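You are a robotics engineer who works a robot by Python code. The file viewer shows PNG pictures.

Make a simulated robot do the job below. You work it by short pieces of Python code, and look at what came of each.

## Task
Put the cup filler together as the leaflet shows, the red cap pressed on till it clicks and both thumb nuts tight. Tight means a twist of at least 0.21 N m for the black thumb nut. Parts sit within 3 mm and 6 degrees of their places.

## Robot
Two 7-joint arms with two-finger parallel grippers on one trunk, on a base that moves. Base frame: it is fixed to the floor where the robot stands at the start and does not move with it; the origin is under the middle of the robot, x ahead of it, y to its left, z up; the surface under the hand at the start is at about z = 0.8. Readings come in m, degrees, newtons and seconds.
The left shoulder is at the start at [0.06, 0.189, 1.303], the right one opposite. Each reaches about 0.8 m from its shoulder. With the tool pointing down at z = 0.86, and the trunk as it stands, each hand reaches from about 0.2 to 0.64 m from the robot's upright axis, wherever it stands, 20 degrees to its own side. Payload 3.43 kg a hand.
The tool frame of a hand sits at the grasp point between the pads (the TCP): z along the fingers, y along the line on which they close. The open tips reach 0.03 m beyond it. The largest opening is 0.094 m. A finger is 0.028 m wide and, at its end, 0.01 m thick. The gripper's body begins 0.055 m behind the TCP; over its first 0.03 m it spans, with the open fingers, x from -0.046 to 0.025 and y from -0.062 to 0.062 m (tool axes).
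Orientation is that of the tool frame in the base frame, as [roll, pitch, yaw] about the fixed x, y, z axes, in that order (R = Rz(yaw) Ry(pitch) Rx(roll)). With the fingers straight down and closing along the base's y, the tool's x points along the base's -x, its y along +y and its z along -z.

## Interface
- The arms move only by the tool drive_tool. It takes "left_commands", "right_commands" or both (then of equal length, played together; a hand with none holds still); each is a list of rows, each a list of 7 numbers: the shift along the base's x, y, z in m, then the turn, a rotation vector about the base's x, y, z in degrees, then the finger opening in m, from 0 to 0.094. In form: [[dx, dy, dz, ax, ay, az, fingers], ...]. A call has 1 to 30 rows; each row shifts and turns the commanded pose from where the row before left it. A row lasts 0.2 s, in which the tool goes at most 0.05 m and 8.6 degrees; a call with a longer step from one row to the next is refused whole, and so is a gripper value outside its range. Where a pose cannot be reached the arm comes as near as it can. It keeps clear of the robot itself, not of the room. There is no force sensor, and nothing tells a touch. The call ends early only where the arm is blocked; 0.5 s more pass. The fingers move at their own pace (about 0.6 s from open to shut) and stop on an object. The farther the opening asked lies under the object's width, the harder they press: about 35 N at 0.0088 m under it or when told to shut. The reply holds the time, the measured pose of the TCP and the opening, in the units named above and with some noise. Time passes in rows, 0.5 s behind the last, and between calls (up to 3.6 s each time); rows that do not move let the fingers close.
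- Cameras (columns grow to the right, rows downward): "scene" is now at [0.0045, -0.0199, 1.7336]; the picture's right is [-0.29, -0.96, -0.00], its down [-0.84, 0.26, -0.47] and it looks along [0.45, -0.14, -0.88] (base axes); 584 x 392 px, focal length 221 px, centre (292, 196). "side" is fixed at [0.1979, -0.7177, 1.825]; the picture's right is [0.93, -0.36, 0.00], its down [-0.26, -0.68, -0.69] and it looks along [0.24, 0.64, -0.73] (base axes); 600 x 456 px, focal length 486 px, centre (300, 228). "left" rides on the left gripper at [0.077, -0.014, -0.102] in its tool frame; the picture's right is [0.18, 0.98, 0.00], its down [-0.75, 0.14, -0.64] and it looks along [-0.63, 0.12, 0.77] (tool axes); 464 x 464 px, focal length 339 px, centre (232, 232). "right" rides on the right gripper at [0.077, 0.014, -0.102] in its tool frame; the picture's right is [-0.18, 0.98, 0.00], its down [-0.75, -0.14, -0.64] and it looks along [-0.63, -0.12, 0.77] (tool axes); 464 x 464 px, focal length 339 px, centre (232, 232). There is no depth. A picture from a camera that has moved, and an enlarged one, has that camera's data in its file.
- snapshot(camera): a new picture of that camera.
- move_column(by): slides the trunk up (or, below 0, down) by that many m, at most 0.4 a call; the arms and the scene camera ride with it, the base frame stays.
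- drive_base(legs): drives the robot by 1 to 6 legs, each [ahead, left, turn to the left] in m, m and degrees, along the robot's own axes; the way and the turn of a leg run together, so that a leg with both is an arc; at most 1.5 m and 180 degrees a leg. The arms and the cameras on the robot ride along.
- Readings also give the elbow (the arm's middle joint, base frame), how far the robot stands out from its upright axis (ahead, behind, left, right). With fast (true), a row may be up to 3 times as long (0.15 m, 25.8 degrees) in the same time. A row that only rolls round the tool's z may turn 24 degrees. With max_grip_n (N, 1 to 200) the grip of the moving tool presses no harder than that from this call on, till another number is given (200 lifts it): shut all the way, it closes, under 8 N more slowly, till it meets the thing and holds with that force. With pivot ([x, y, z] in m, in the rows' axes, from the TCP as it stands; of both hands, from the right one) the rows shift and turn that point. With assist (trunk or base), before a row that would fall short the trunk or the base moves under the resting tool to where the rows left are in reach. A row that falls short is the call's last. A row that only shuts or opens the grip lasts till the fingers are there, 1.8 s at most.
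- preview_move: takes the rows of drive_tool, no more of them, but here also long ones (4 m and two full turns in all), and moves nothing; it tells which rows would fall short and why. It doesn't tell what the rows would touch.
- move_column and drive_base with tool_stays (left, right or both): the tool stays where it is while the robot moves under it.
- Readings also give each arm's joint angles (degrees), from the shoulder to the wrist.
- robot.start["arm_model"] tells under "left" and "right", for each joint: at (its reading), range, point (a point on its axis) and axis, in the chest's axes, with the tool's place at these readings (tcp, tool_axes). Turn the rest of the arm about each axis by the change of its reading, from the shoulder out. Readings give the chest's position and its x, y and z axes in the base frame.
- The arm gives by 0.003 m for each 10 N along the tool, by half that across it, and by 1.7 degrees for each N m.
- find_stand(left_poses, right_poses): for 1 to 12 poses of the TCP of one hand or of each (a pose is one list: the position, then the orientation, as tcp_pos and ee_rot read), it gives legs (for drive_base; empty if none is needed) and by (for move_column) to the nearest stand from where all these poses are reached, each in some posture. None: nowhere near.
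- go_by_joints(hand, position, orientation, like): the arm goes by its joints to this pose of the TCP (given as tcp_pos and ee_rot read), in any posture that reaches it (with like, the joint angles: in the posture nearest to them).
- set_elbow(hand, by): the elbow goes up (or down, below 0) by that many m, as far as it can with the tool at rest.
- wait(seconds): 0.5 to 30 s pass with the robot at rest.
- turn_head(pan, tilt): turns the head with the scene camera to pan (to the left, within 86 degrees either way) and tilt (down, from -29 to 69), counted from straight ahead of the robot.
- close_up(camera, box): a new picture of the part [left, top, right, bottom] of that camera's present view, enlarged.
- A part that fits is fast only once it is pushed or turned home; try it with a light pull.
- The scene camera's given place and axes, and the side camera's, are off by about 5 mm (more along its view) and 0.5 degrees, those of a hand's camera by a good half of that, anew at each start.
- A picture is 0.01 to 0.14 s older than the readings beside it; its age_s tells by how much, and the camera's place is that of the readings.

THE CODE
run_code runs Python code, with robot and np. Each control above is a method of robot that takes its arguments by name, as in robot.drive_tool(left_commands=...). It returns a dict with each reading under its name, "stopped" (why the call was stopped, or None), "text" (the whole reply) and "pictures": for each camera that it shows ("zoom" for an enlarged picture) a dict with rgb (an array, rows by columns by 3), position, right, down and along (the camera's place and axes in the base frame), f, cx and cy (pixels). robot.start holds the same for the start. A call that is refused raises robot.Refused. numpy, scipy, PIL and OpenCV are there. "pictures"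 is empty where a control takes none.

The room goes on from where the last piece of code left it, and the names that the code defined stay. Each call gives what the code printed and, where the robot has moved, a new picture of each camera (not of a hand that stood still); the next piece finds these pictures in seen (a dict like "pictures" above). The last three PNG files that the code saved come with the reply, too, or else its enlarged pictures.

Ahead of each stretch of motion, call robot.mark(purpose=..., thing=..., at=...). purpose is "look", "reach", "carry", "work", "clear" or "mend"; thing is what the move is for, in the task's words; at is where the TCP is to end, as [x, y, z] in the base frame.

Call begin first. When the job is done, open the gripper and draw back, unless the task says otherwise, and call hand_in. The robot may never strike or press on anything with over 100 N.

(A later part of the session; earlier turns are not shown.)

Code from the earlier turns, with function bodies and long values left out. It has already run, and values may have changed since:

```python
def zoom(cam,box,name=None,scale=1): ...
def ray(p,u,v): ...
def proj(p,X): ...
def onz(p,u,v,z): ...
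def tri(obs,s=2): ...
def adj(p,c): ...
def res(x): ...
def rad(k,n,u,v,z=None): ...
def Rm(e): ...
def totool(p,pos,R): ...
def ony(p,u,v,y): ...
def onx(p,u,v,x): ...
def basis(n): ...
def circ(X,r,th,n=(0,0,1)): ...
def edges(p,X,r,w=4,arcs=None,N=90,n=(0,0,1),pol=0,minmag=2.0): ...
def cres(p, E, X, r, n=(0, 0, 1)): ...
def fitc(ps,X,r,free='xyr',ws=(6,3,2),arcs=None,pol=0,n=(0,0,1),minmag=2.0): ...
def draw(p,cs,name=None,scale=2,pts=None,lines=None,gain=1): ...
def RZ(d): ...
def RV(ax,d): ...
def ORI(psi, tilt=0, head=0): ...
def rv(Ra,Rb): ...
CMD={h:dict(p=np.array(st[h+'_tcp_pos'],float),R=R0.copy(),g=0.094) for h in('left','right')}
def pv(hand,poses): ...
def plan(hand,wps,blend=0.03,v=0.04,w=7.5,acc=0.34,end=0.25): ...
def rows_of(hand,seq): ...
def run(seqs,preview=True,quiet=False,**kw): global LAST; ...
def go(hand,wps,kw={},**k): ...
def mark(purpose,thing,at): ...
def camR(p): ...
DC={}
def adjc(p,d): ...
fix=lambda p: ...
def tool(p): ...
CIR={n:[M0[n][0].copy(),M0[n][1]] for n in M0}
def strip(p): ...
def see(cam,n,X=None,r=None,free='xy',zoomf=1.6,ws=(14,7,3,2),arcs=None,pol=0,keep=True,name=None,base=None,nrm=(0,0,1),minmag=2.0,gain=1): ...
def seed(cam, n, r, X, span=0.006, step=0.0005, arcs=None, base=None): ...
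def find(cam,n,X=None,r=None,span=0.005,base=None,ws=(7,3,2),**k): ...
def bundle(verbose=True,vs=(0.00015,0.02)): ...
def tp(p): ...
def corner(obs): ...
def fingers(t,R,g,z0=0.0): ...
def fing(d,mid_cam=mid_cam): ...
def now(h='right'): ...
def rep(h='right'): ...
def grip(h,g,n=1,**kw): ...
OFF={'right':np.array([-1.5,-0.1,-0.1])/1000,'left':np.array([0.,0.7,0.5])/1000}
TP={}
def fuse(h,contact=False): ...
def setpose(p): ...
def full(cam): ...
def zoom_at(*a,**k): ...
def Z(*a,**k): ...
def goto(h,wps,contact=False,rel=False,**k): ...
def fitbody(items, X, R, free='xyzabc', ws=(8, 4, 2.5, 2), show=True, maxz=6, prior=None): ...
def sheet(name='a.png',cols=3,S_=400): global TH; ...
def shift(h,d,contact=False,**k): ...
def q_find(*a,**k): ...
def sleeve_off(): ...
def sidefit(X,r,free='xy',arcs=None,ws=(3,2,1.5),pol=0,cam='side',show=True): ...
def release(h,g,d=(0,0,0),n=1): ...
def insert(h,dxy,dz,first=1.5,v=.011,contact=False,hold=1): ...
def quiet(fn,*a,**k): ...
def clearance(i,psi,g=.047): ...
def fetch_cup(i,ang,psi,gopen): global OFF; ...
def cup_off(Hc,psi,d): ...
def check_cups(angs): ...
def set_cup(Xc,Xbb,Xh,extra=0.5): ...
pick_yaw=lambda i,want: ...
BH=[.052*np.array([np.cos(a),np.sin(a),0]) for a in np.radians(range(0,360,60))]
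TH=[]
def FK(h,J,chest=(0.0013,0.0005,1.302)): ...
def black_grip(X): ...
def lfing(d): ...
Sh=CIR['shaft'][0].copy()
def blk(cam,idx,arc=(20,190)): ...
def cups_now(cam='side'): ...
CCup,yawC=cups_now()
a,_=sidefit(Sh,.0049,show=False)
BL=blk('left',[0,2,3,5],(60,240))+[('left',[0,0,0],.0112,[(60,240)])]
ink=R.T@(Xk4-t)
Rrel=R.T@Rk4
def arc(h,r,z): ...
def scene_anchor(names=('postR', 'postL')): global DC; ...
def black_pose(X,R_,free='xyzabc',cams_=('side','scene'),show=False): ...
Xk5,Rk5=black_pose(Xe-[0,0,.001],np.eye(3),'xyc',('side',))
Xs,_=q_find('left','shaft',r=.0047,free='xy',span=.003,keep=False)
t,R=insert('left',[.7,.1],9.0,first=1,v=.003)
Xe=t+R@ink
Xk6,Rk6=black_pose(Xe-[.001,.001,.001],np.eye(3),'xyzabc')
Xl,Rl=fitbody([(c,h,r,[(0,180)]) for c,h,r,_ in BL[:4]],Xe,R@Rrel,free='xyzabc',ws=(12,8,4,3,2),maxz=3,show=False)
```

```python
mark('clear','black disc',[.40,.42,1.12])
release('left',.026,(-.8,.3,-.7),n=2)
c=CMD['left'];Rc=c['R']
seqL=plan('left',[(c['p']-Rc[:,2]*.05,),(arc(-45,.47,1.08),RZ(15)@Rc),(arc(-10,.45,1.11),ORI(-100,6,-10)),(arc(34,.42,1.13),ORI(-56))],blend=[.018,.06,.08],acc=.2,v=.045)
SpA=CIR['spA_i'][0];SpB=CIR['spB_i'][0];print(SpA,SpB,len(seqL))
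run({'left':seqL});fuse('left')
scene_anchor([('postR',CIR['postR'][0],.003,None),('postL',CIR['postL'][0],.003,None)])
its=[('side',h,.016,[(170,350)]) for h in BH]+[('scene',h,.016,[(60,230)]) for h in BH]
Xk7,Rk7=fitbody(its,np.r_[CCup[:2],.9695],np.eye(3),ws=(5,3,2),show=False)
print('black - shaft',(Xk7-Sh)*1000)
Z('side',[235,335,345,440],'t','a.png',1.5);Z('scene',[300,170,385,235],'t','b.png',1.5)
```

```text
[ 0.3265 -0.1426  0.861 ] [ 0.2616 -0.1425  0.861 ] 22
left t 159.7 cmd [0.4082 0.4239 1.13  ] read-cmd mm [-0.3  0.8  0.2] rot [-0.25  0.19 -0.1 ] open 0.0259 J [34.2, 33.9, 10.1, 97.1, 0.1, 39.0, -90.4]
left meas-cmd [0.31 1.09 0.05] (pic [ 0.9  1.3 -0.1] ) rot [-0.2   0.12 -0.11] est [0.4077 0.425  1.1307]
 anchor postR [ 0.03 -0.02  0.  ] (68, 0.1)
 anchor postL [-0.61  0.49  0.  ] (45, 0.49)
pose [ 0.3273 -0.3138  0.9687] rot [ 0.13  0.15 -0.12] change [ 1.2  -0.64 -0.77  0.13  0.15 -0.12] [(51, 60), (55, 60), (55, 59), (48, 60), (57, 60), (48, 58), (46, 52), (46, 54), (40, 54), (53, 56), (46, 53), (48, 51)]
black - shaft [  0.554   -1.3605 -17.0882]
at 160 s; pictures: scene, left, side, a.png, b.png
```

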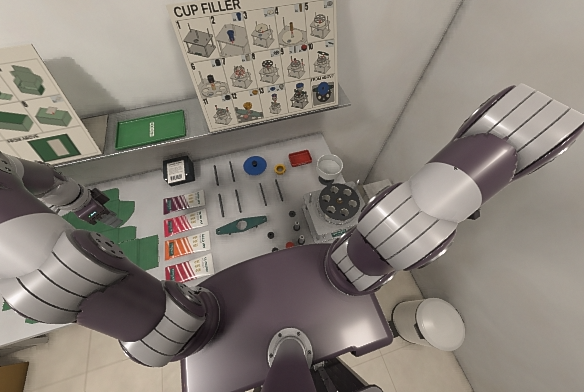

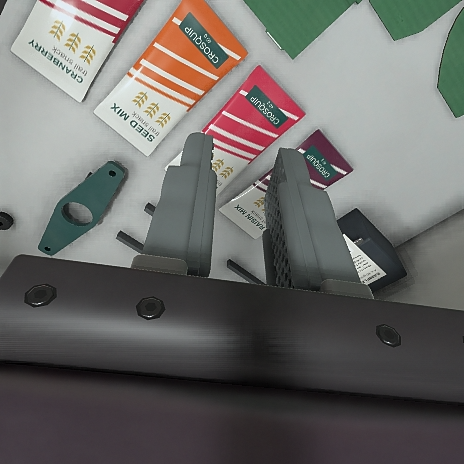

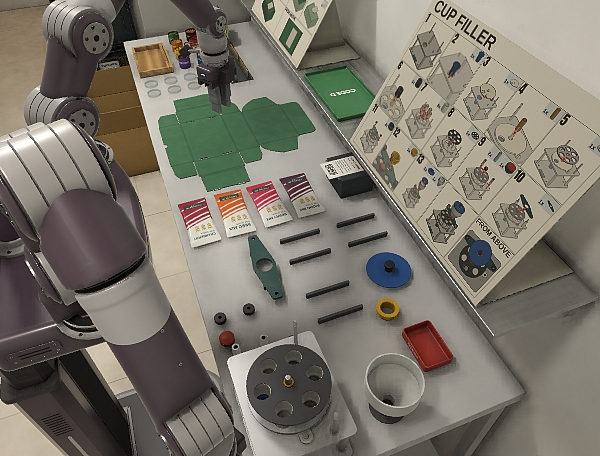

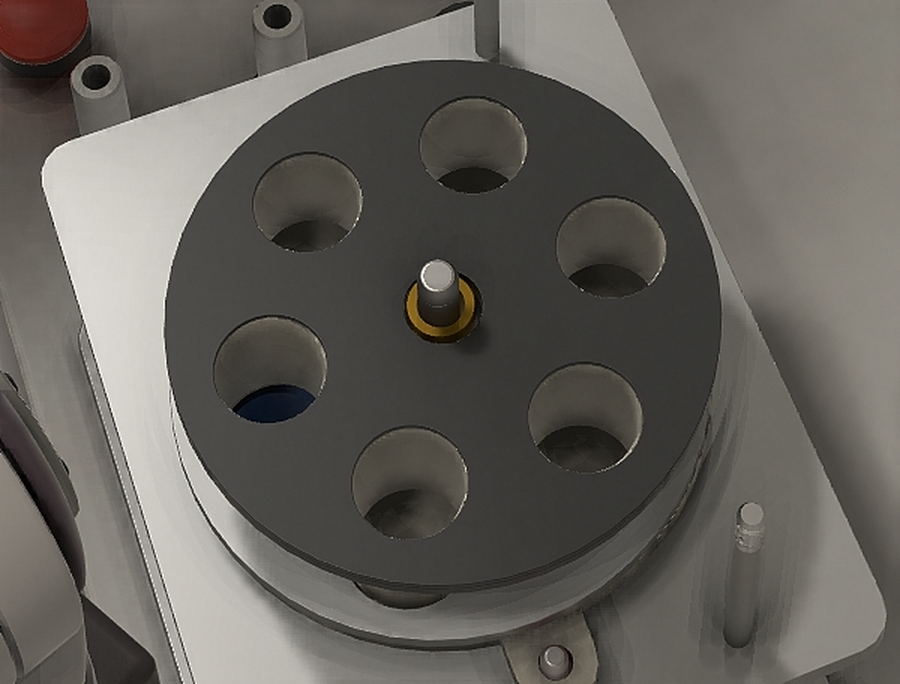

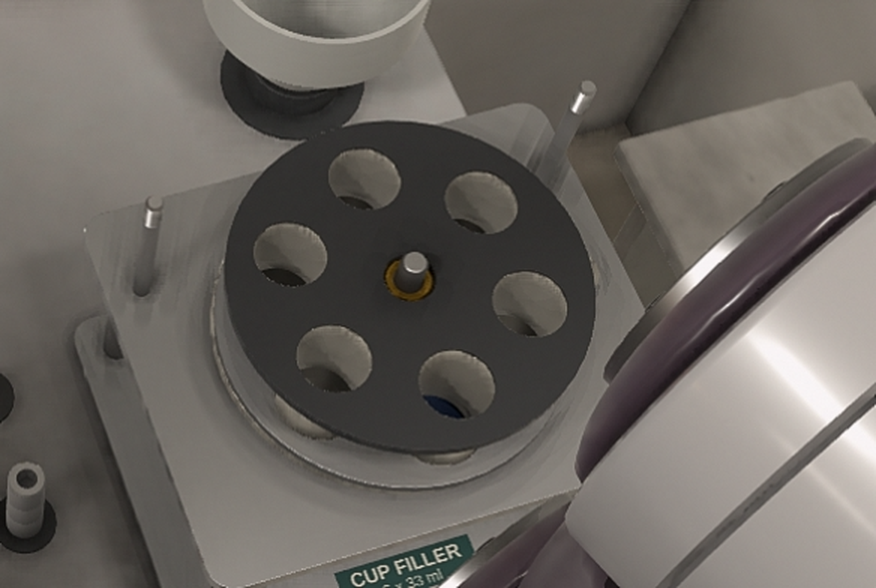

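```python
PL=CIR['postL'][0].copy();PR=CIR['postR'][0].copy();print(PL,PR)
def take_spacer(S_,wps,post):
    mark('reach','spacer',S_+[0,0,.014])
    OFF['right']=np.array([-1.3,1.3,0.7])/1000
    t,R=goto('right',wps+[(np.r_[S_[:2],1.02],ORI(-90),.032),(S_+[0,0,.042],)],blend=[.025,.05,.04][-len(wps)-1:],kw=dict(quiet=True))
    Xs,_=q_find('right','t',S_,.00497,free='xyz',span=.004,keep=False)
    assert np.linalg.norm(Xs-S_)<.005
    tgt=Xs+[0,0,.014]
    t,R=goto('right',[(tgt,)],rel=True,v=.016,kw=dict(quiet=True))
    grip('right',0.0,max_grip_n=25)
    mark('carry','spacer',np.r_[post[:2],.991])
    OFF['right']=np.array([-1.4,0.3,0.8])/1000
    t,R=goto('right',[(np.r_[tgt[:2],1.095],),(np.r_[post[:2],1.095],),(np.r_[post[:2],1.0007+.009+.0725],)],blend=[.07,.006],v=.035,acc=.2,end=.2,kw=dict(quiet=True))
    return spacer_off(post)
def spacer_off(post):
    t,R=TP['right'];b=full('right')
    Xs,_=q_find('right','t',t+R@[0,0,.014],.00497,base=b,free='xyz',span=.002,keep=False)
    Xb,_=q_find('right','t',Xs-[0,0,.0575],.009,base=b,free='xy',span=.0015,keep=False,arcs=[(10,170)])
    Xp,_=q_find('right','t',np.r_[post[:2],.9186],.004,base=b,free='xy',span=.003,keep=False,arcs=[(0,180)],pol=1)
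    print('in tool',R.T@(Xs-t)*1000,'top-post',(Xs-Xp)*1000,'bottom-post',(Xb-Xp)*1000)
    sheet(cols=4,S_=350)
    draw(fix(zoom_at('right',np.r_[post[:2],.975],.03,fix)),[(Xb,.009),(Xp,.004),(np.r_[Xp[:2],.999],.004)],'b.png',scale=1.5)
    return Xs,Xb,Xp
Xs,Xb,Xp=take_spacer(SpA,[([.29,-.33,1.08],ORI(-40),.036)],PR)
```

```text
[ 0.3784 -0.2125  1.0009] [ 0.3782 -0.4124  1.0009]
right meas-cmd [-3.04  2.82  0.39] (pic [-3.   2.3  0.9] ) rot [-0.21  0.06 -0.06] est [ 0.3258 -0.1419  0.9028]
t right [ 0.3274 -0.1434  0.8621] d 9.94 off [0.11 0.75 1.18] (90, 0.08) 90
right meas-cmd [-2.98  2.36 -0.46] (pic [-2.7  2.1 -0.7] ) rot [-0.17  0.01  0.02] est [ 0.3272 -0.1434  0.8757]
right t 167.7 cmd [ 0.3295 -0.1454  0.8756] read-cmd mm [-1.3  2.2 -1.1] rot [-0.3  0.2 -0. ] open 0.0169 J [-9.7, 30.2, 81.5, 63.7, -2.5, 4.7, 102.1]
right meas-cmd [-1.05 -0.39 -0.13] (pic [-0.9 -1.5 -0.3] ) rot [-0.25  0.17 -0.06] est [ 0.3784 -0.4127  1.0818]
t right [ 0.3786 -0.4118  1.0688] d 9.94 off [0.22 0.6  1.06] (71, 0.14) 76
t right [ 0.378  -0.4121  1.0113] d 18.0 off [ 0.18 -0.04  0.  ] (39, 0.13) 39
t right [ 0.3792 -0.4126  0.9186] d 8.0 off [-0.01  0.02  0.  ] (39, 0.14) 42
in tool [ 0.9983  0.2184 12.9329] top-post [ -0.6384   0.8296 150.2469] bottom-post [-1.1588  0.4934 92.7469]
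at 172 s; pictures: scene, right, side, a.png, b.png
```

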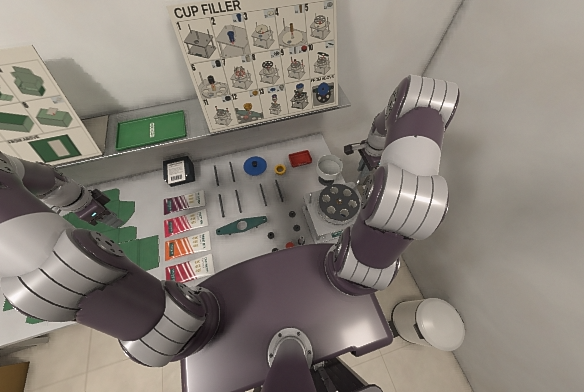

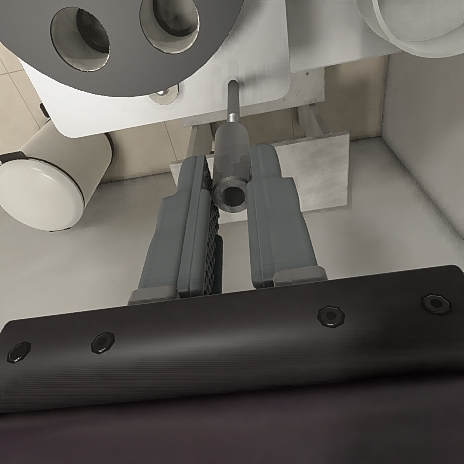

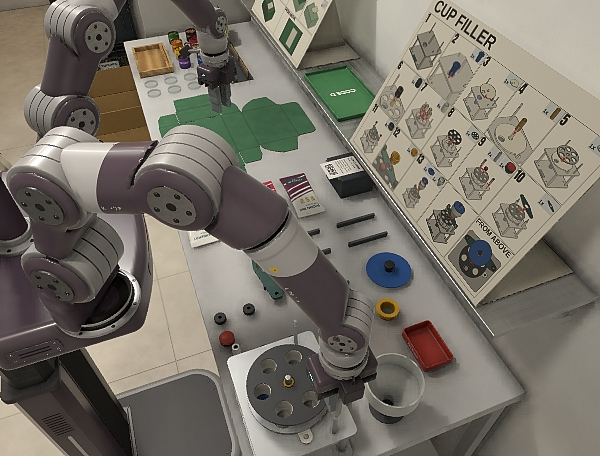

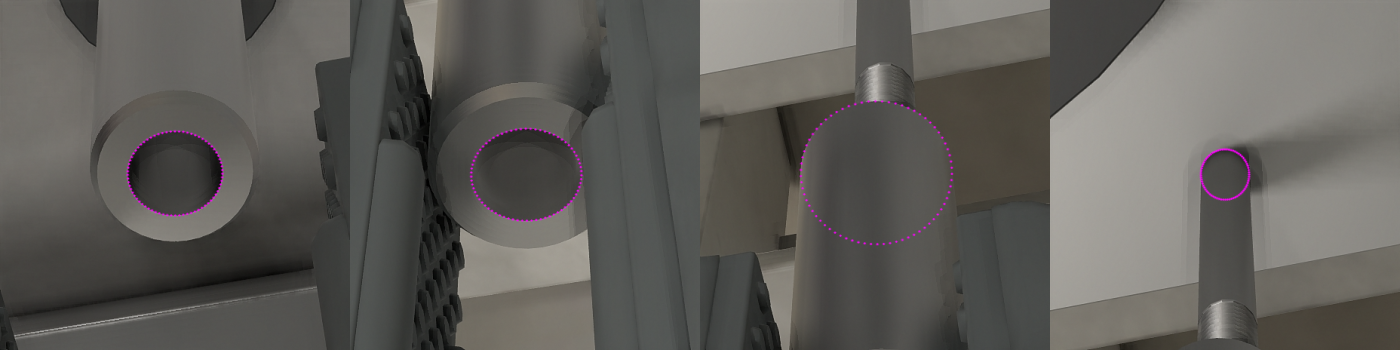

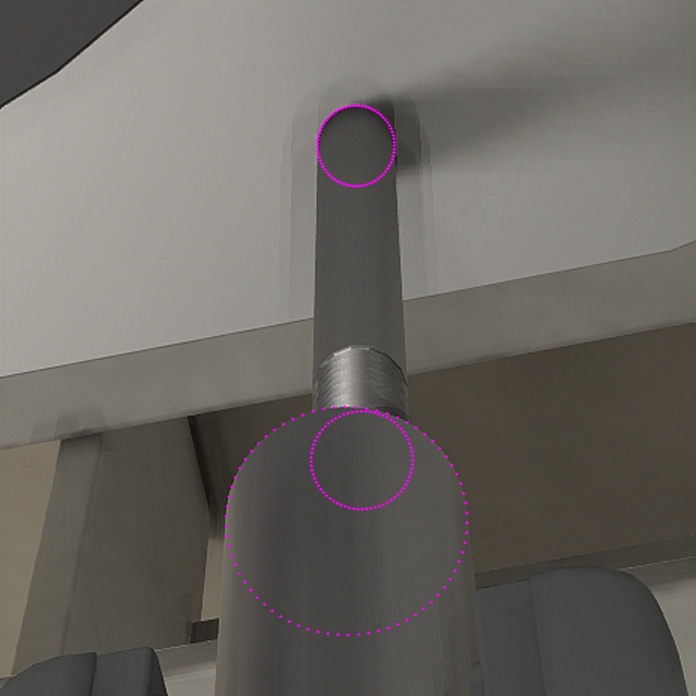

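```python
def set_spacer(Xs,Xb,Xp,post):
    t,R=TP['right'];din=R.T@(Xs-t);o=(Xb-Xp)[:2]*1000
    c=CMD['right'];p0=c['p'].copy();dz=Xs[2]-.001-.0585-.9189
    p1=p0+np.r_[-o/1000,-.003]
    rows=[(p1,c['R'],c['g']),(p1-[0,0,.003],c['R'],c['g'])]+[(p1-[0,0,z],c['R'],c['g']) for z in(.007,.012,.019)]
    z=.019;tot=dz-.003
    for s_ in np.array([.011,.014,.014,.013,.009,.005,.002])*(tot-.019)/.068:
        z+=s_;rows.append((p1-[0,0,z],c['R'],c['g']))
    run({'right':rows});t,R=fuse('right')
    Xn,_=q_find('right','t',t+R@(din+[0,0,.0]),.0083,free='xyz',span=.002,keep=False,arcs=[(340,200)]);print('top',Xn,'slip',(R.T@(Xn-t)-din)*1000)
    draw(fix(zoom_at('right',np.r_[post[:2],.96],.04,fix)),[(np.r_[Xn[:2],.9186],.009)],'b.png',scale=1.5);TH.clear()
set_spacer(Xs,Xb,Xp,PR)
```

```text
right t 174.4 cmd [ 0.3808 -0.4132  0.991 ] read-cmd mm [-1.   0.7  0.8] rot [-0.3  0.2 -0. ] open 0.0169 J [34.9, 30.4, 52.5, 72.0, -0.8, 25.0, 55.8]
right meas-cmd [-0.98  0.35  0.29] (pic [-1.  -0.  -0.3] ) rot [-0.39  0.17 -0.07] est [ 0.3796 -0.413   0.9914]
t right [ 0.3797 -0.4129  0.9771] d 16.6 off [-0.12 -0.8  -1.29] (39, 0.15) 39
top [ 0.3797 -0.4129  0.9771] slip [-0.7976 -0.1216  1.2976]
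at 174 s; pictures: scene, right, side, b.png
```

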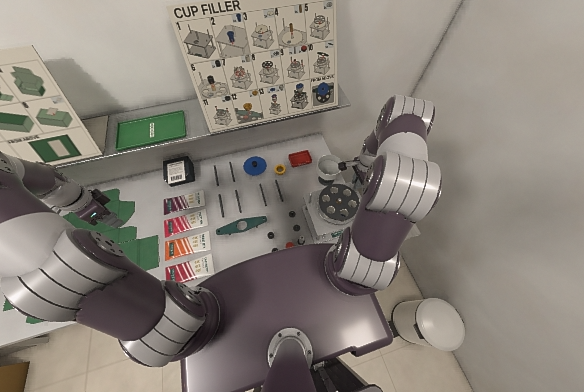

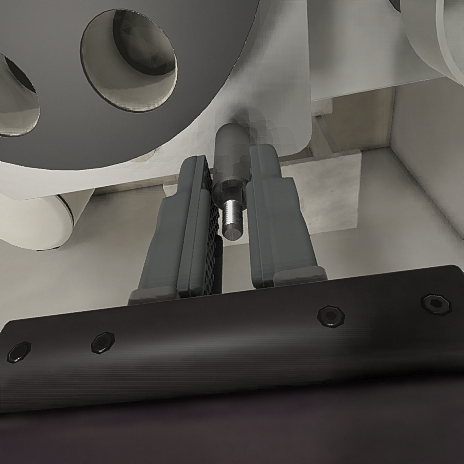

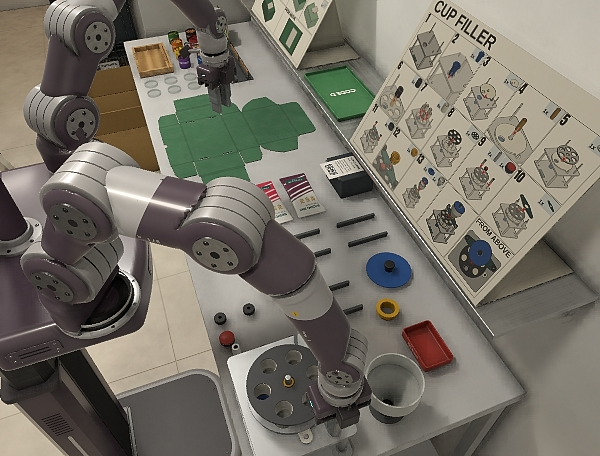

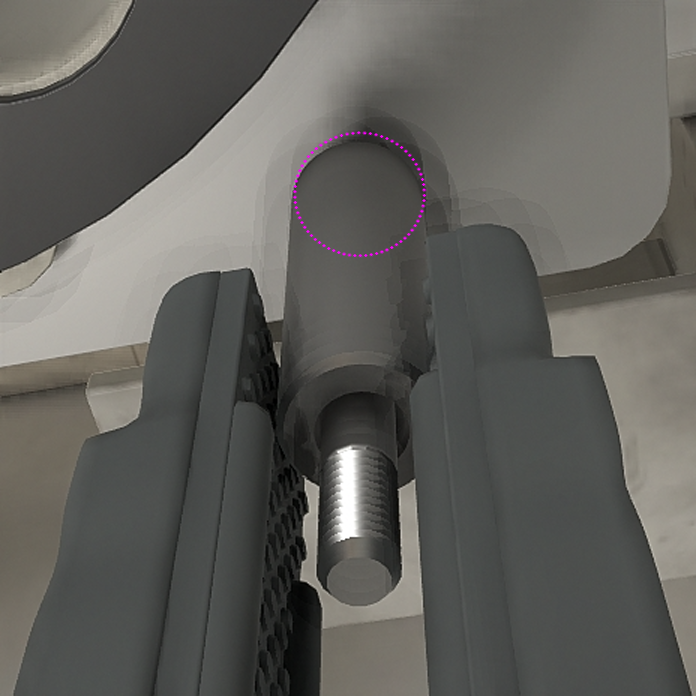

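```python
mark('clear','spacer',[.379,-.413,1.06]);release('right',.028,(0,0,-.8))
t,R=TP['right']
Xs,Xb,Xp=take_spacer(SpB,[(np.r_[t[:2],1.06],None,.028),([.285,-.22,1.06],None,.032)],PL)
```

```text
right meas-cmd [-1.7   2.72  0.72] (pic [-2.1  2.5  0.3] ) rot [-0.11 -0.06 -0.09] est [ 0.2614 -0.1419  0.903 ]
t right [ 0.2621 -0.1426  0.8617] d 9.94 off [0.16 0.32 0.76] (90, 0.08) 90
right meas-cmd [-0.9   1.85  0.54] (pic [-1.1  1.5  0.3] ) rot [-0.12 -0.03 -0.01] est [ 0.2624 -0.1427  0.8756]
right t 182.0 cmd [ 0.2636 -0.1445  0.875 ] read-cmd mm [-0.6  2.2  0.8] rot [-0.2  0.2 -0. ] open 0.0174 J [-13.2, 33.7, 74.1, 84.2, 0.9, -11.9, 102.3]
right meas-cmd [-1.01  2.29 -0.98] (pic [-1.6  2.3 -0.5] ) rot [-0.05  0.01 -0.01] est [ 0.3786 -0.2116  1.0814]
t right [ 0.3788 -0.212   1.0676] d 9.94 off [0.19 0.02 0.23] (80, 0.11) 86
t right [ 0.3784 -0.2122  1.0101] d 18.0 off [-0.1   0.12  0.  ] (37, 0.12) 38
t right [ 0.3782 -0.2134  0.9186] d 8.0 off [-0.01  0.17  0.  ] (43, 0.16) 45
in tool [-0.3774  0.193  13.7714] top-post [  0.5813   1.3404 149.0293] bottom-post [ 0.186   1.1568 91.5293]
at 185 s; pictures: scene, right, side, a.png, b.png
```

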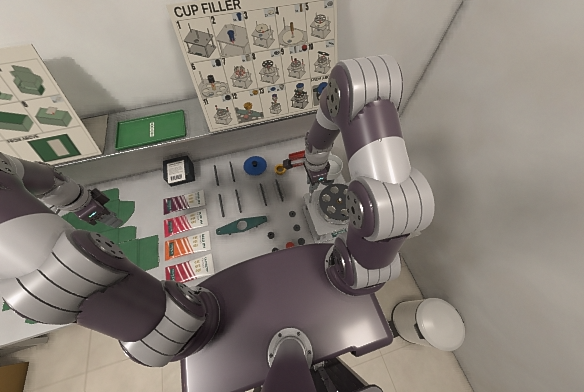

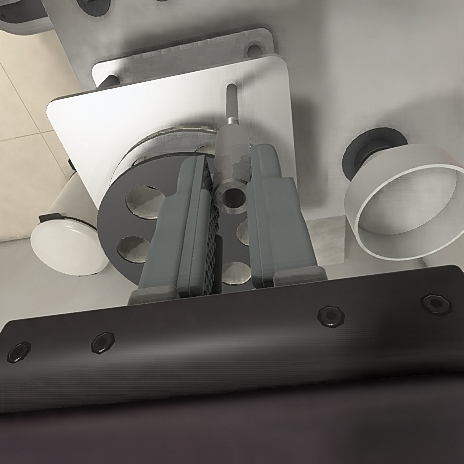

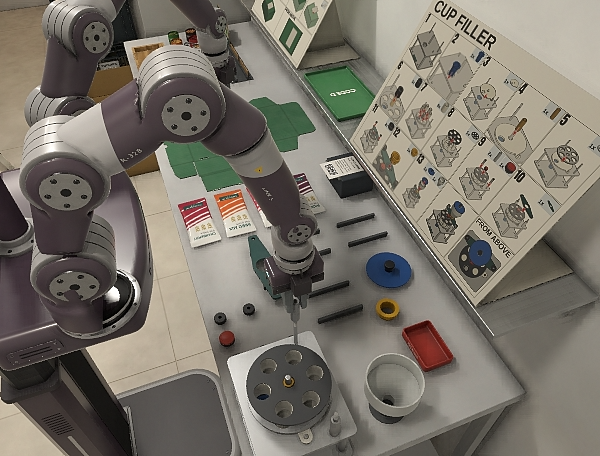

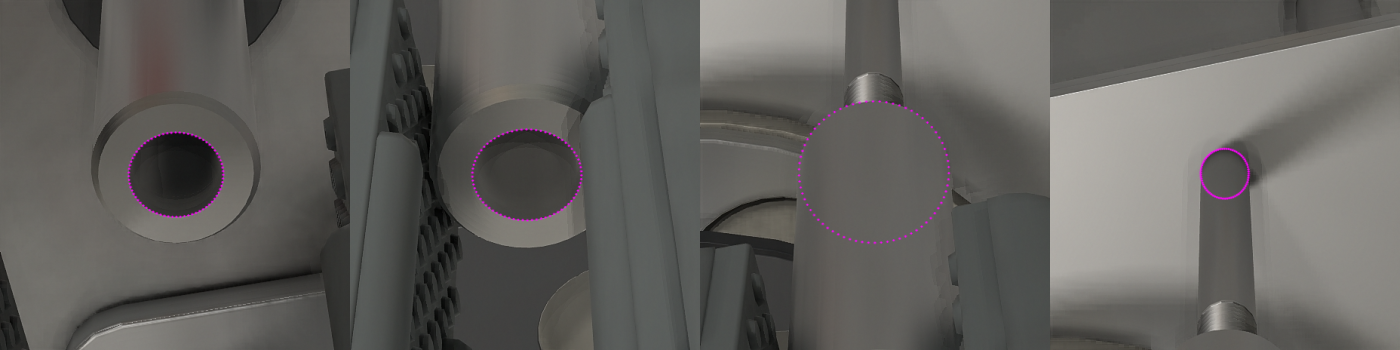

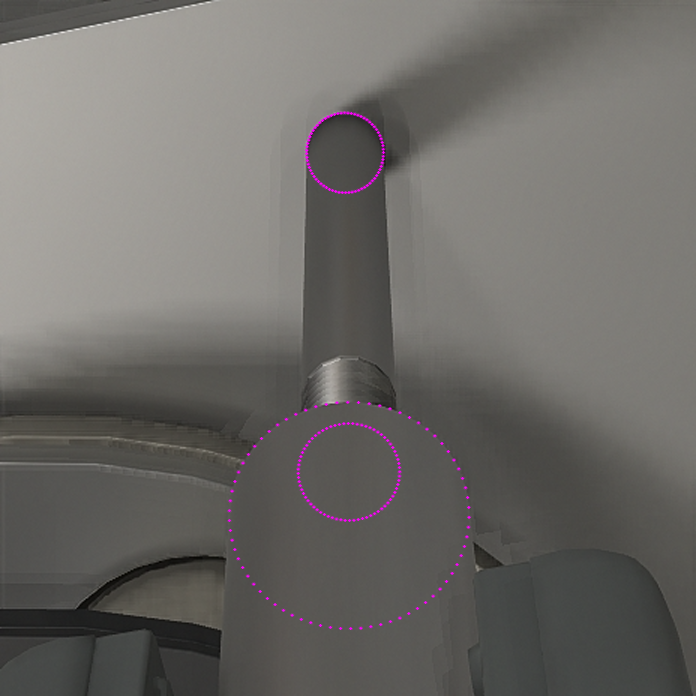

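```python
set_spacer(Xs,Xb,Xp,PL)
t,R=TP['right'];assert t[2]<.9935
mark('clear','spacer',[.378,-.213,1.05]);release('right',.028,(0,0,-.8))
Cp,rc=sidefit(np.array([.2505,-.0878,.8215]),.0177,'xyr',arcs=[(340,160)],ws=(6,3,2));print(Cp)
mark('reach','red cap',[Cp[0],Cp[1],.836])
OFF['right']=np.array([-1.3,2,0.5])/1000
t,R=goto('right',[(np.r_[t[:2],1.05],None,.028),([.29,-.11,1.03],None,.05),(np.r_[Cp[:2],.94],),(np.r_[Cp[:2],.868],)],blend=[.02,.04,.04],kw=dict(quiet=True))
sheet()
draw(fix(Z('right',[180,85,290,195],'t')),[(Cp,.0177),(np.r_[Cp[:2],.8003],.012)],'c.png',gain=1.5)
```

```text
right t 187.8 cmd [ 0.3796 -0.214   0.9922] read-cmd mm [0.5 0.6 0.8] rot [ 0.   0.1 -0. ] open 0.0174 J [4.3, 28.2, 43.9, 98.0, 0.0, 9.6, 85.8]
right meas-cmd [-0.46  0.61 -0.13] (pic [-1.4  0.6 -1.1] ) rot [-0.07  0.02 -0.02] est [ 0.3787 -0.2132  0.9923]
t right [ 0.3786 -0.2149  0.9765] d 16.6 off [-0.28 -1.34 -2.01] (39, 0.1) 39
top [ 0.3786 -0.2149  0.9765] slip [-1.3338 -0.2745  2.014 ]
side [ 0.2513 -0.0881  0.8215] 35.94 (46, 0.07)
[ 0.2513 -0.0881  0.8215]
right meas-cmd [-1.48  1.93 -2.12] (pic [-2.7  1.9 -2.8] ) rot [-0.04  0.09 -0.15] est [ 0.2512 -0.0881  0.8668]
at 191 s; pictures: scene, right, side, b.png, a.png, c.png
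```

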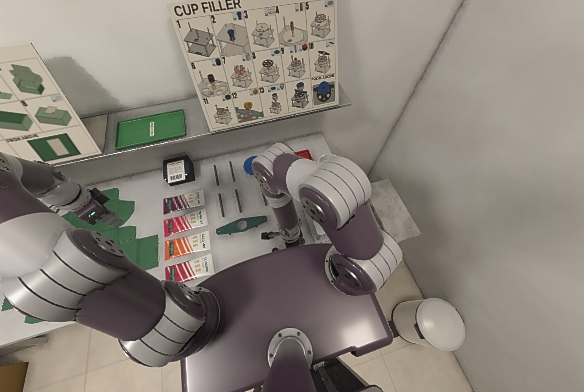

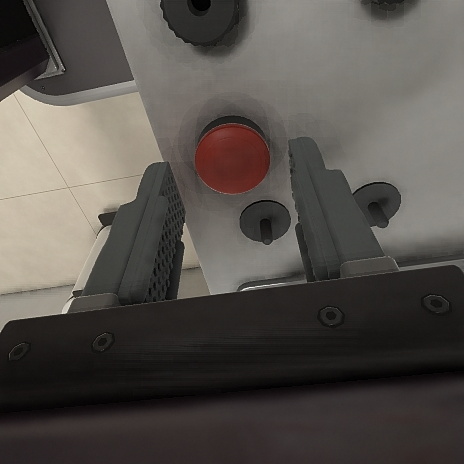

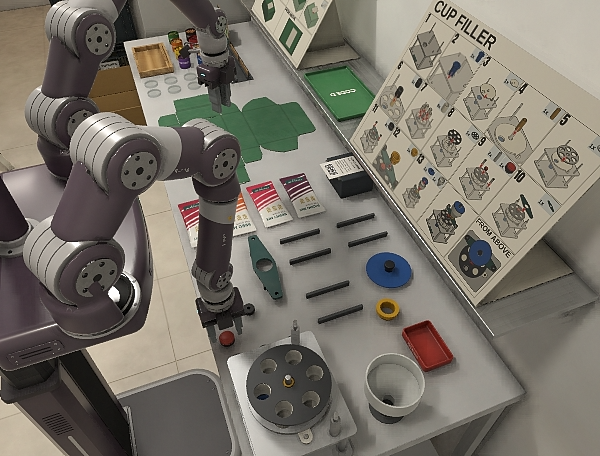

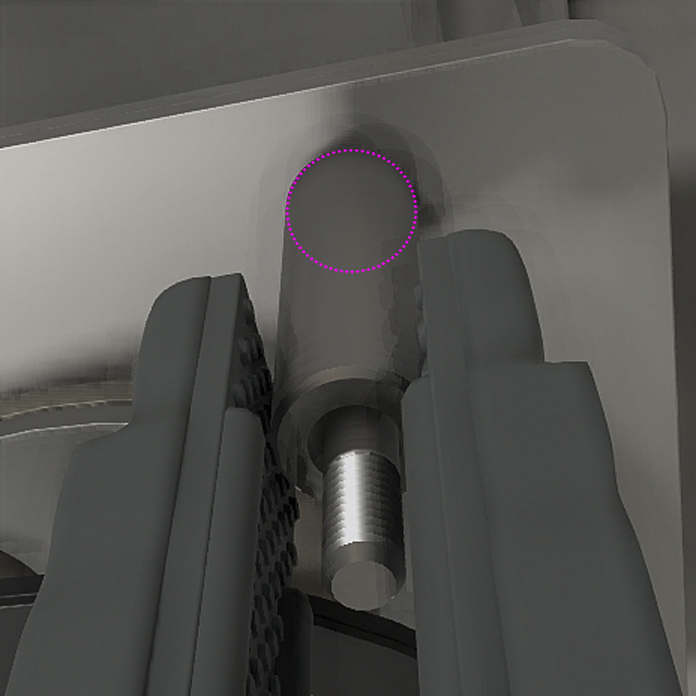

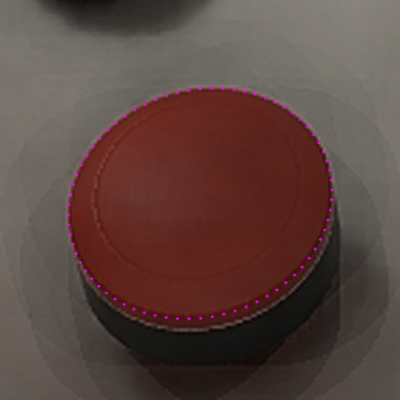

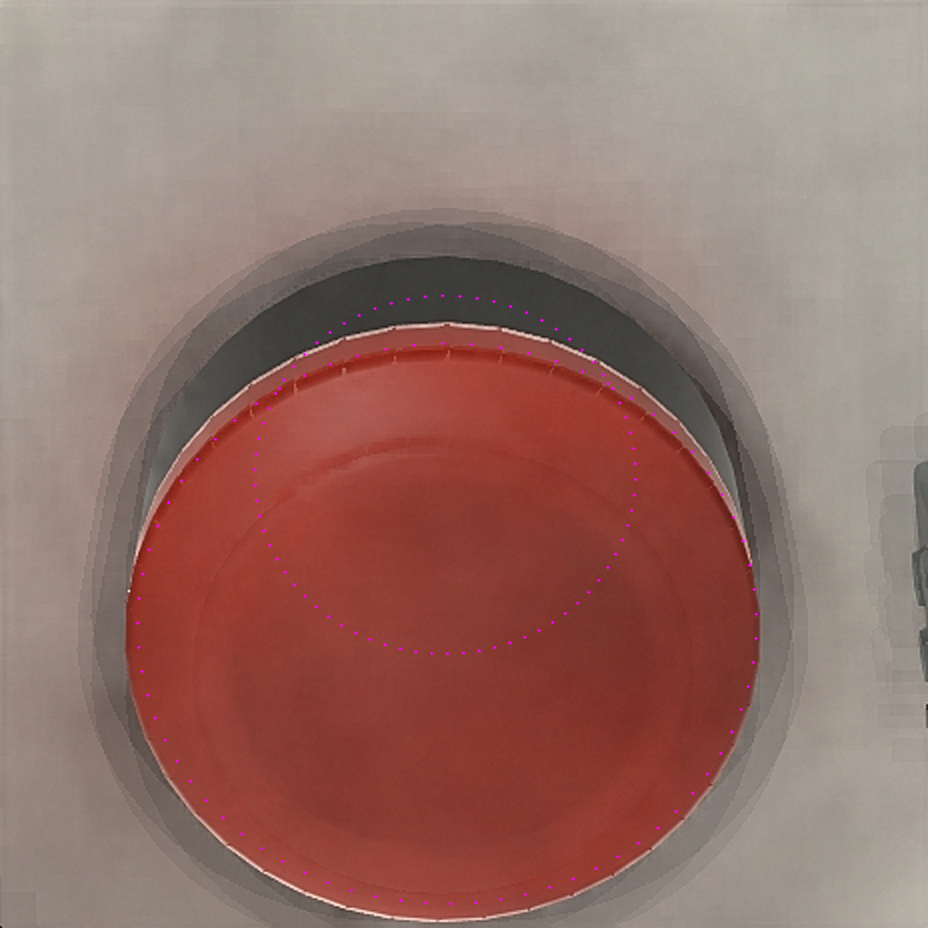

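```python
ph=fix(zoom_at('right',Cp,.024,fix));ps_=fix(zoom_at('side',Cp,.024,fix));pc=fix(zoom_at('scene',Cp,.024,fix))
Xc,rc,_,q=fitc([ph],Cp,.018,'xyr',ws=(10,5,3,2),arcs=[(175,5)]);print('rim by hand',Xc,rc,q)
Xc2,rc2,_,q=fitc([ph],Xc,.01797,'xyz',ws=(10,5,3,2),arcs=[(175,5)]);print('rim by hand, r fixed',Xc2,q)
Xn,_,_,q=fitc([ph],Xc2-[0,0,.003],.018,'z',ws=(8,4,2),arcs=[(50,130)],pol=-1);print('red bottom',Xn,q)
Xn2,_,_,q=fitc([ph],Xc2-[0,0,.013],.0178,'z',ws=(20,8,4,2),arcs=[(40,140)],pol=1);print('black bottom',Xn2,q)
draw(ph,[(Xc2,.018),(Xn,.018),(Xn2,.0178)],'a.png',scale=1.5,gain=1.5)
Z('scene',[262,28,302,55],'t','b.png',1.5)
Z('side',[485,150,545,196],'t','c.png',1.5)
```

```text
rim by hand [ 0.2508 -0.0886  0.8215] 0.01827360691955645 (36, 0.36)
rim by hand, r fixed [ 0.251  -0.0873  0.824 ] (36, 0.37)
red bottom [ 0.251  -0.0873  0.8213] (14, 0.46)
black bottom [ 0.251  -0.0873  0.8113] (20, 0.36)
at 191 s; pictures: a.png, b.png, c.png
```

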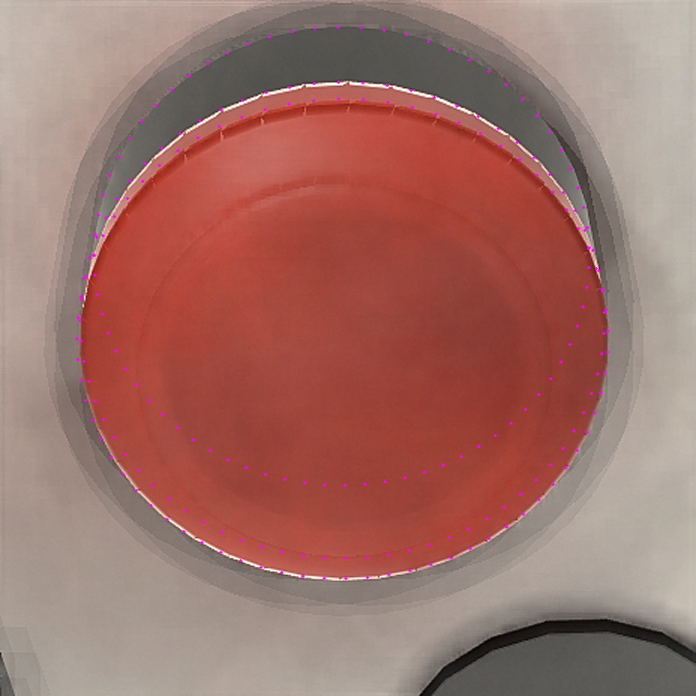

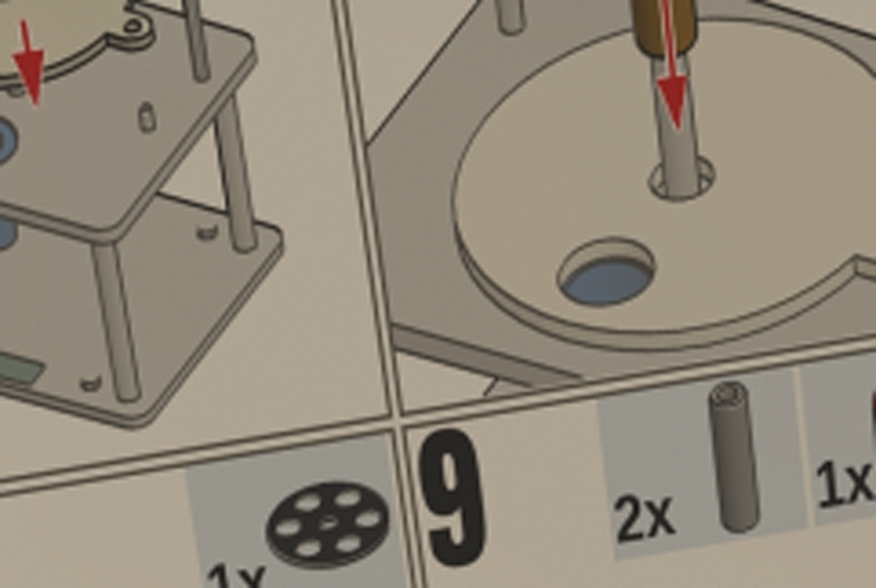

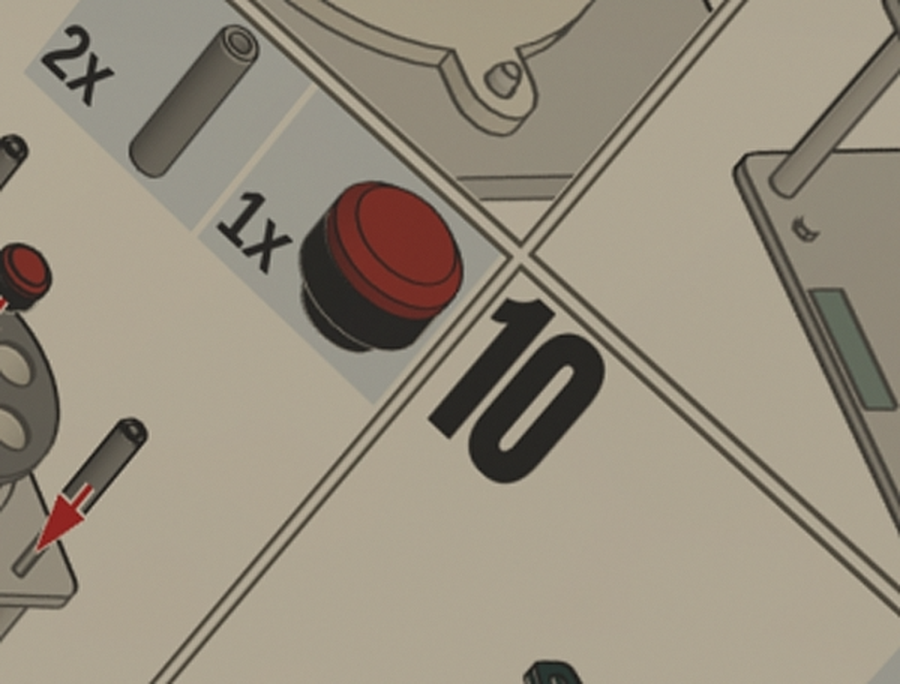

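```python
tgt=np.r_[Xc2[:2],Xc2[2]+.0135]
t,R=goto('right',[(tgt,)],rel=True,v=.016,kw=dict(quiet=True))
grip('right',0.0,max_grip_n=200)
mark('carry','red cap',[Sh[0],Sh[1],1.007])
OFF['right']=np.array([-1.3,0.2,0.3])/1000
t,R=goto('right',[(np.r_[tgt[:2],1.0],),([.29,-.2,1.05],),(np.r_[Sh[:2],1.05],),(np.r_[Sh[:2],.9865+.006+.0365],)],blend=[.06,.04,.01],v=.035,acc=.25,end=.2)
def cap_pose(X):
    ph=fix(zoom_at('right',X,.024,fix));Xc,_,_,q=fitc([ph],X,.01797,'xyz',ws=(20,10,5,3,2),arcs=[(205,335),(60,120)][:1]+[(335,350),(190,205)]);TH.append(draw(ph,[(Xc,.018)],None,1));print('cap rim',Xc,q);return Xc
Xc=cap_pose(t+R@[0,0,.0135]);print('in tool',R.T@(Xc-t)*1000)
Xk8,Rk8=fitbody([('right',BH[i],.016,[(10,170)]) for i in(0,1,2,3)],Xk7,np.eye(3),free='xyzc',ws=(16,8,4,3,2),maxz=3,show=False)
ShH=Xk8+np.r_[(a-Xk7)[:2],0];print('shaft via disc',ShH,'cap-shaft',(Xc-ShH)*1000)
Xq,_=q_find('right','t',np.r_[ShH[:2],Xk8[2]+.0006],.006,free='xy',span=.001,keep=False,arcs=[(20,160)])
sheet()
draw(fix(Z('right',[180,80,290,190],'t')),[(np.r_[ShH[:2],Xk8[2]],.006),(Xk8,.0112),(Xc-[0,0,.0127],.0178)],'b.png',gain=1.5,scale=1.5)
draw(fix(Z('side',[260,355,320,401],'t')),[(np.r_[Sh[:2],Xc[2]-.0127],.0178),(Xk7,.0112)],'c.png',gain=1.5,scale=1.5)
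```

```text
right meas-cmd [-0.35  1.86 -1.02] (pic [-1.3  1.7 -1.8] ) rot [-0.04 -0.03 -0.22] est [ 0.2515 -0.0873  0.8375]
right t 193.4 cmd [ 0.2524 -0.0893  0.8381] read-cmd mm [-0.8  2.9  0.1] rot [-0.1  0.  -0.2] open 0.0352 J [-27.9, 48.7, 63.5, 83.0, 0.2, -15.3, 117.8]
right t 197.0 cmd [ 0.328  -0.3127  1.0287] read-cmd mm [-2.2  0.8 -1. ] rot [-0.2  0.1 -0.1] open 0.0352 J [24.8, 17.5, 45.6, 105.7, -0.3, 11.2, 65.6]
right meas-cmd [-2.49  1.11 -0.98] (pic [-2.8  1.4 -1. ] ) rot [-0.19  0.07 -0.16] est [ 0.3262 -0.3121  1.0284]
cap rim [ 0.3261 -0.3144  1.0107] (23, 0.41)
in tool [-2.2932 -0.0479 17.7675]
pose [ 0.328  -0.3144  0.9695] rot [ 0.    0.   -0.07] change [ 0.73 -0.56  0.77  0.    0.   -0.07] [(45, 53), (41, 46), (26, 53), (34, 53)]
shaft via disc [ 0.3273 -0.3132  0.9695] cap-shaft [-1.208  -1.1561 41.1579]
t right [ 0.328  -0.3126  0.9701] d 12.0 off [0.11 0.   0.  ] (17, 0.37) 24
at 197 s; pictures: scene, right, side, a.png, b.png, c.png
```

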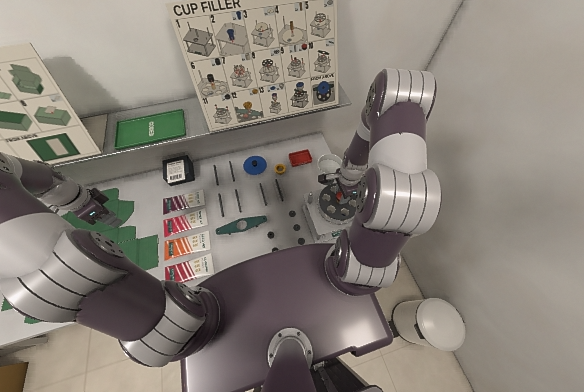

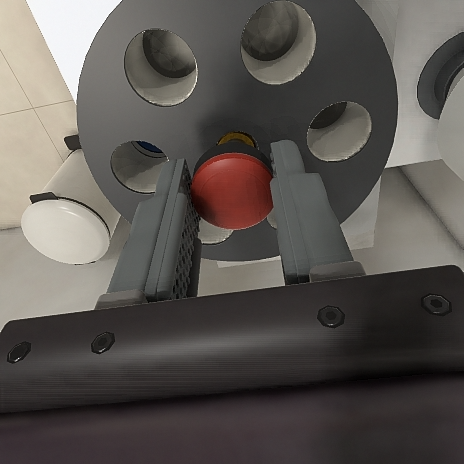

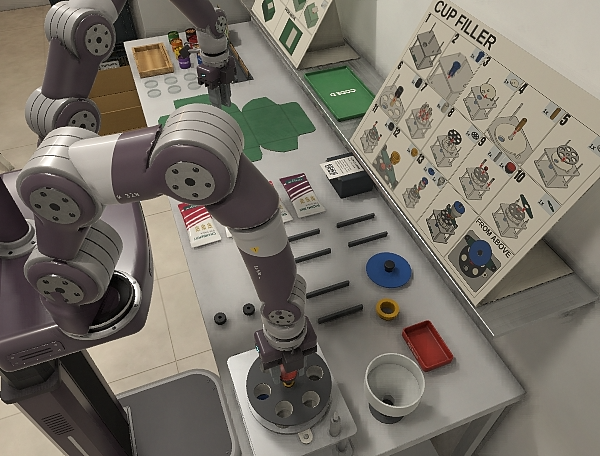

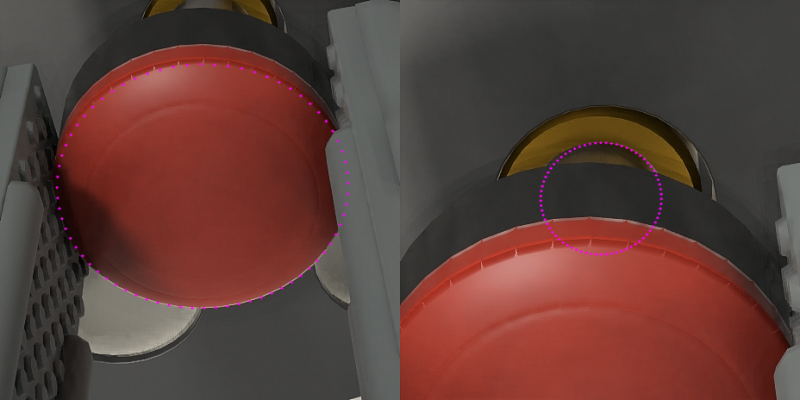

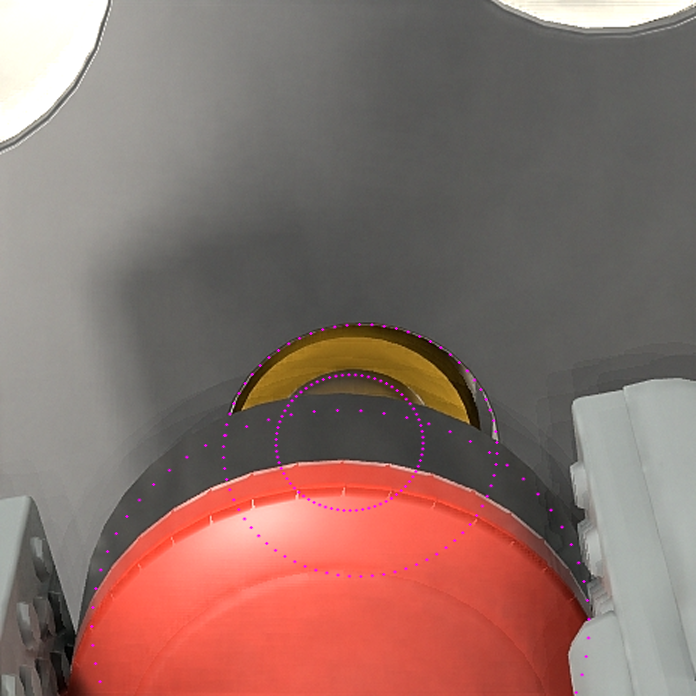

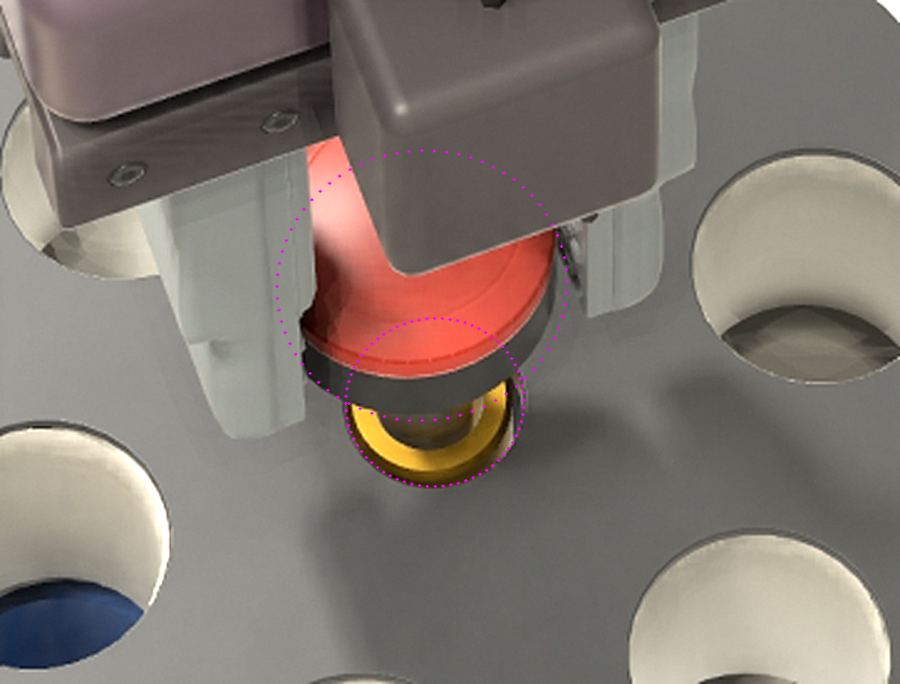

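```python
CAPM=lambda cam:[(cam,[0,0,0],.01797,[(200,340)]),(cam,[0,0,-.0027],.018,[(30,150)],-1),(cam,[0,0,-.0127],.0178,[(30,150)])]
Xc,_=fitbody(CAPM('right'),t+R@[0,0,.0135],np.eye(3),free='xyz',ws=(8,5,3,2));print('in tool',R.T@(Xc-t)*1000,'cap-shaft',(Xc-ShH)*1000)
Xcs,_=fitbody([('side',[0,0,-.0027],.018,[(215,330)]),('side',[0,0,-.0127],.0178,[(215,330)])],np.r_[Sh[:2],Xc[2]-(Xk8[2]-Xk7[2])],np.eye(3),free='xy',ws=(5,3,2),show=False);print('side: cap-shaft',(Xcs-a)*1000)
sheet()
```

```text
pose [ 0.3264 -0.3119  1.0135] rot [0. 0. 0.] change [ 0.23  0.24 -1.39  0.    0.    0.  ] [(22, 44), (32, 40), (31, 33)]
in tool [ 0.245   0.2298 14.8869] cap-shaft [-0.924   1.3872 44.0333]
pose [ 0.3254 -0.3123  1.0128] rot [0. 0. 0.] change [-1.35  0.17  0.    0.    0.    0.  ] [(36, 38), (33, 36)]
side: cap-shaft [-1.2278  0.3693 26.9451]
at 197 s; pictures: a.png
```

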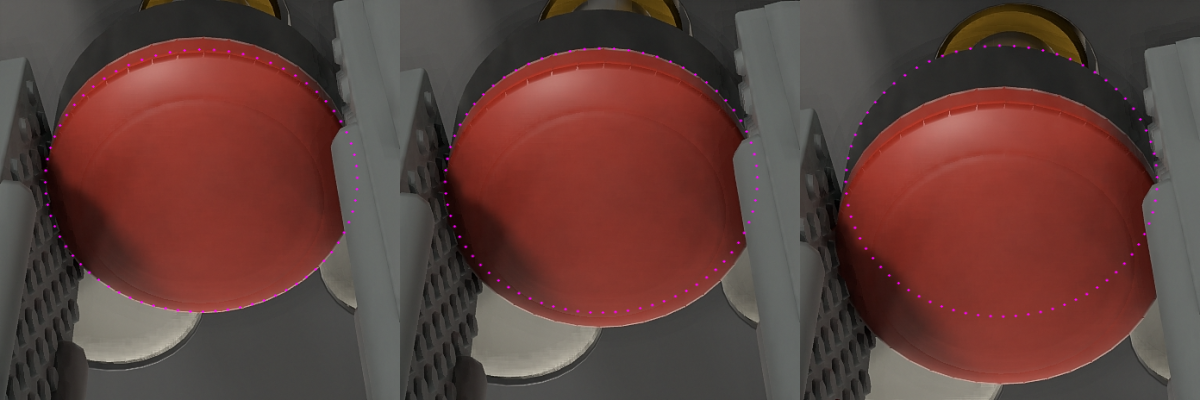

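```python
def hand_vs_disc(idx=(0,1,2,3)):
    # true TCP from the black disc's holes (disc taken as Xk7)
    t,R=TP['right']
    X,_=quiet(fitbody,[('right',BH[i],.016,[(10,170)]) for i in idx],Xk7,np.eye(3),free='xyzc',ws=(24,12,6,3,2),maxz=2.5,show=False)
    return t+Xk7-X
def cap_state():
    t,R=TP['right'];tt=hand_vs_disc((0,1,2))
    X,_=quiet(fitbody,CAPM('right'),t+R@[0,0,.0149],np.eye(3),free='z',ws=(16,8,5,3,2),show=False)
    d=(R.T@(X-t))[2]
    print('cmd z',round(CMD['right']['p'][2],4),'true tcp',tt,'lag mm',np.round((tt-CMD['right']['p'])*1000,2),'cap in tool',round(d*1000,2),'rim z',round(tt[2]-d,4));return tt,d
cap_state()
mark('work','red cap',[Sh[0],Sh[1],1.007])
t,R=insert('right',[1.05,-.85],19.5,first=.5,v=.004,contact=True)
cap_state();TH=[]
draw(fix(Z('side',[260,355,320,401],'t')),[],'c.png',gain=1.5,scale=1)
```

```text
cmd z 1.0287 true tcp [ 0.3256 -0.3117  1.0275] lag mm [-2.45  1.02 -1.2 ] cap in tool 15.39 rim z 1.0121
right t 199.3 cmd [ 0.3291 -0.3135  1.0092] read-cmd mm [-1.3  1.4 -2. ] rot [-0.2  0.1 -0.1] open 0.0352 J [24.8, 21.1, 46.9, 103.1, -0.6, 8.9, 65.9]
right meas-cmd [-1.88  1.03 -1.1 ] (pic [-2.5  0.6 -0.2] ) rot [-0.2   0.08 -0.14] est [ 0.3272 -0.3125  1.0081]
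cmd z 1.0092 true tcp [ 0.327  -0.3122  1.0073] lag mm [-2.06  1.29 -1.88] cap in tool 14.99 rim z 0.9923
at 199 s; pictures: scene, right, side, c.png
```

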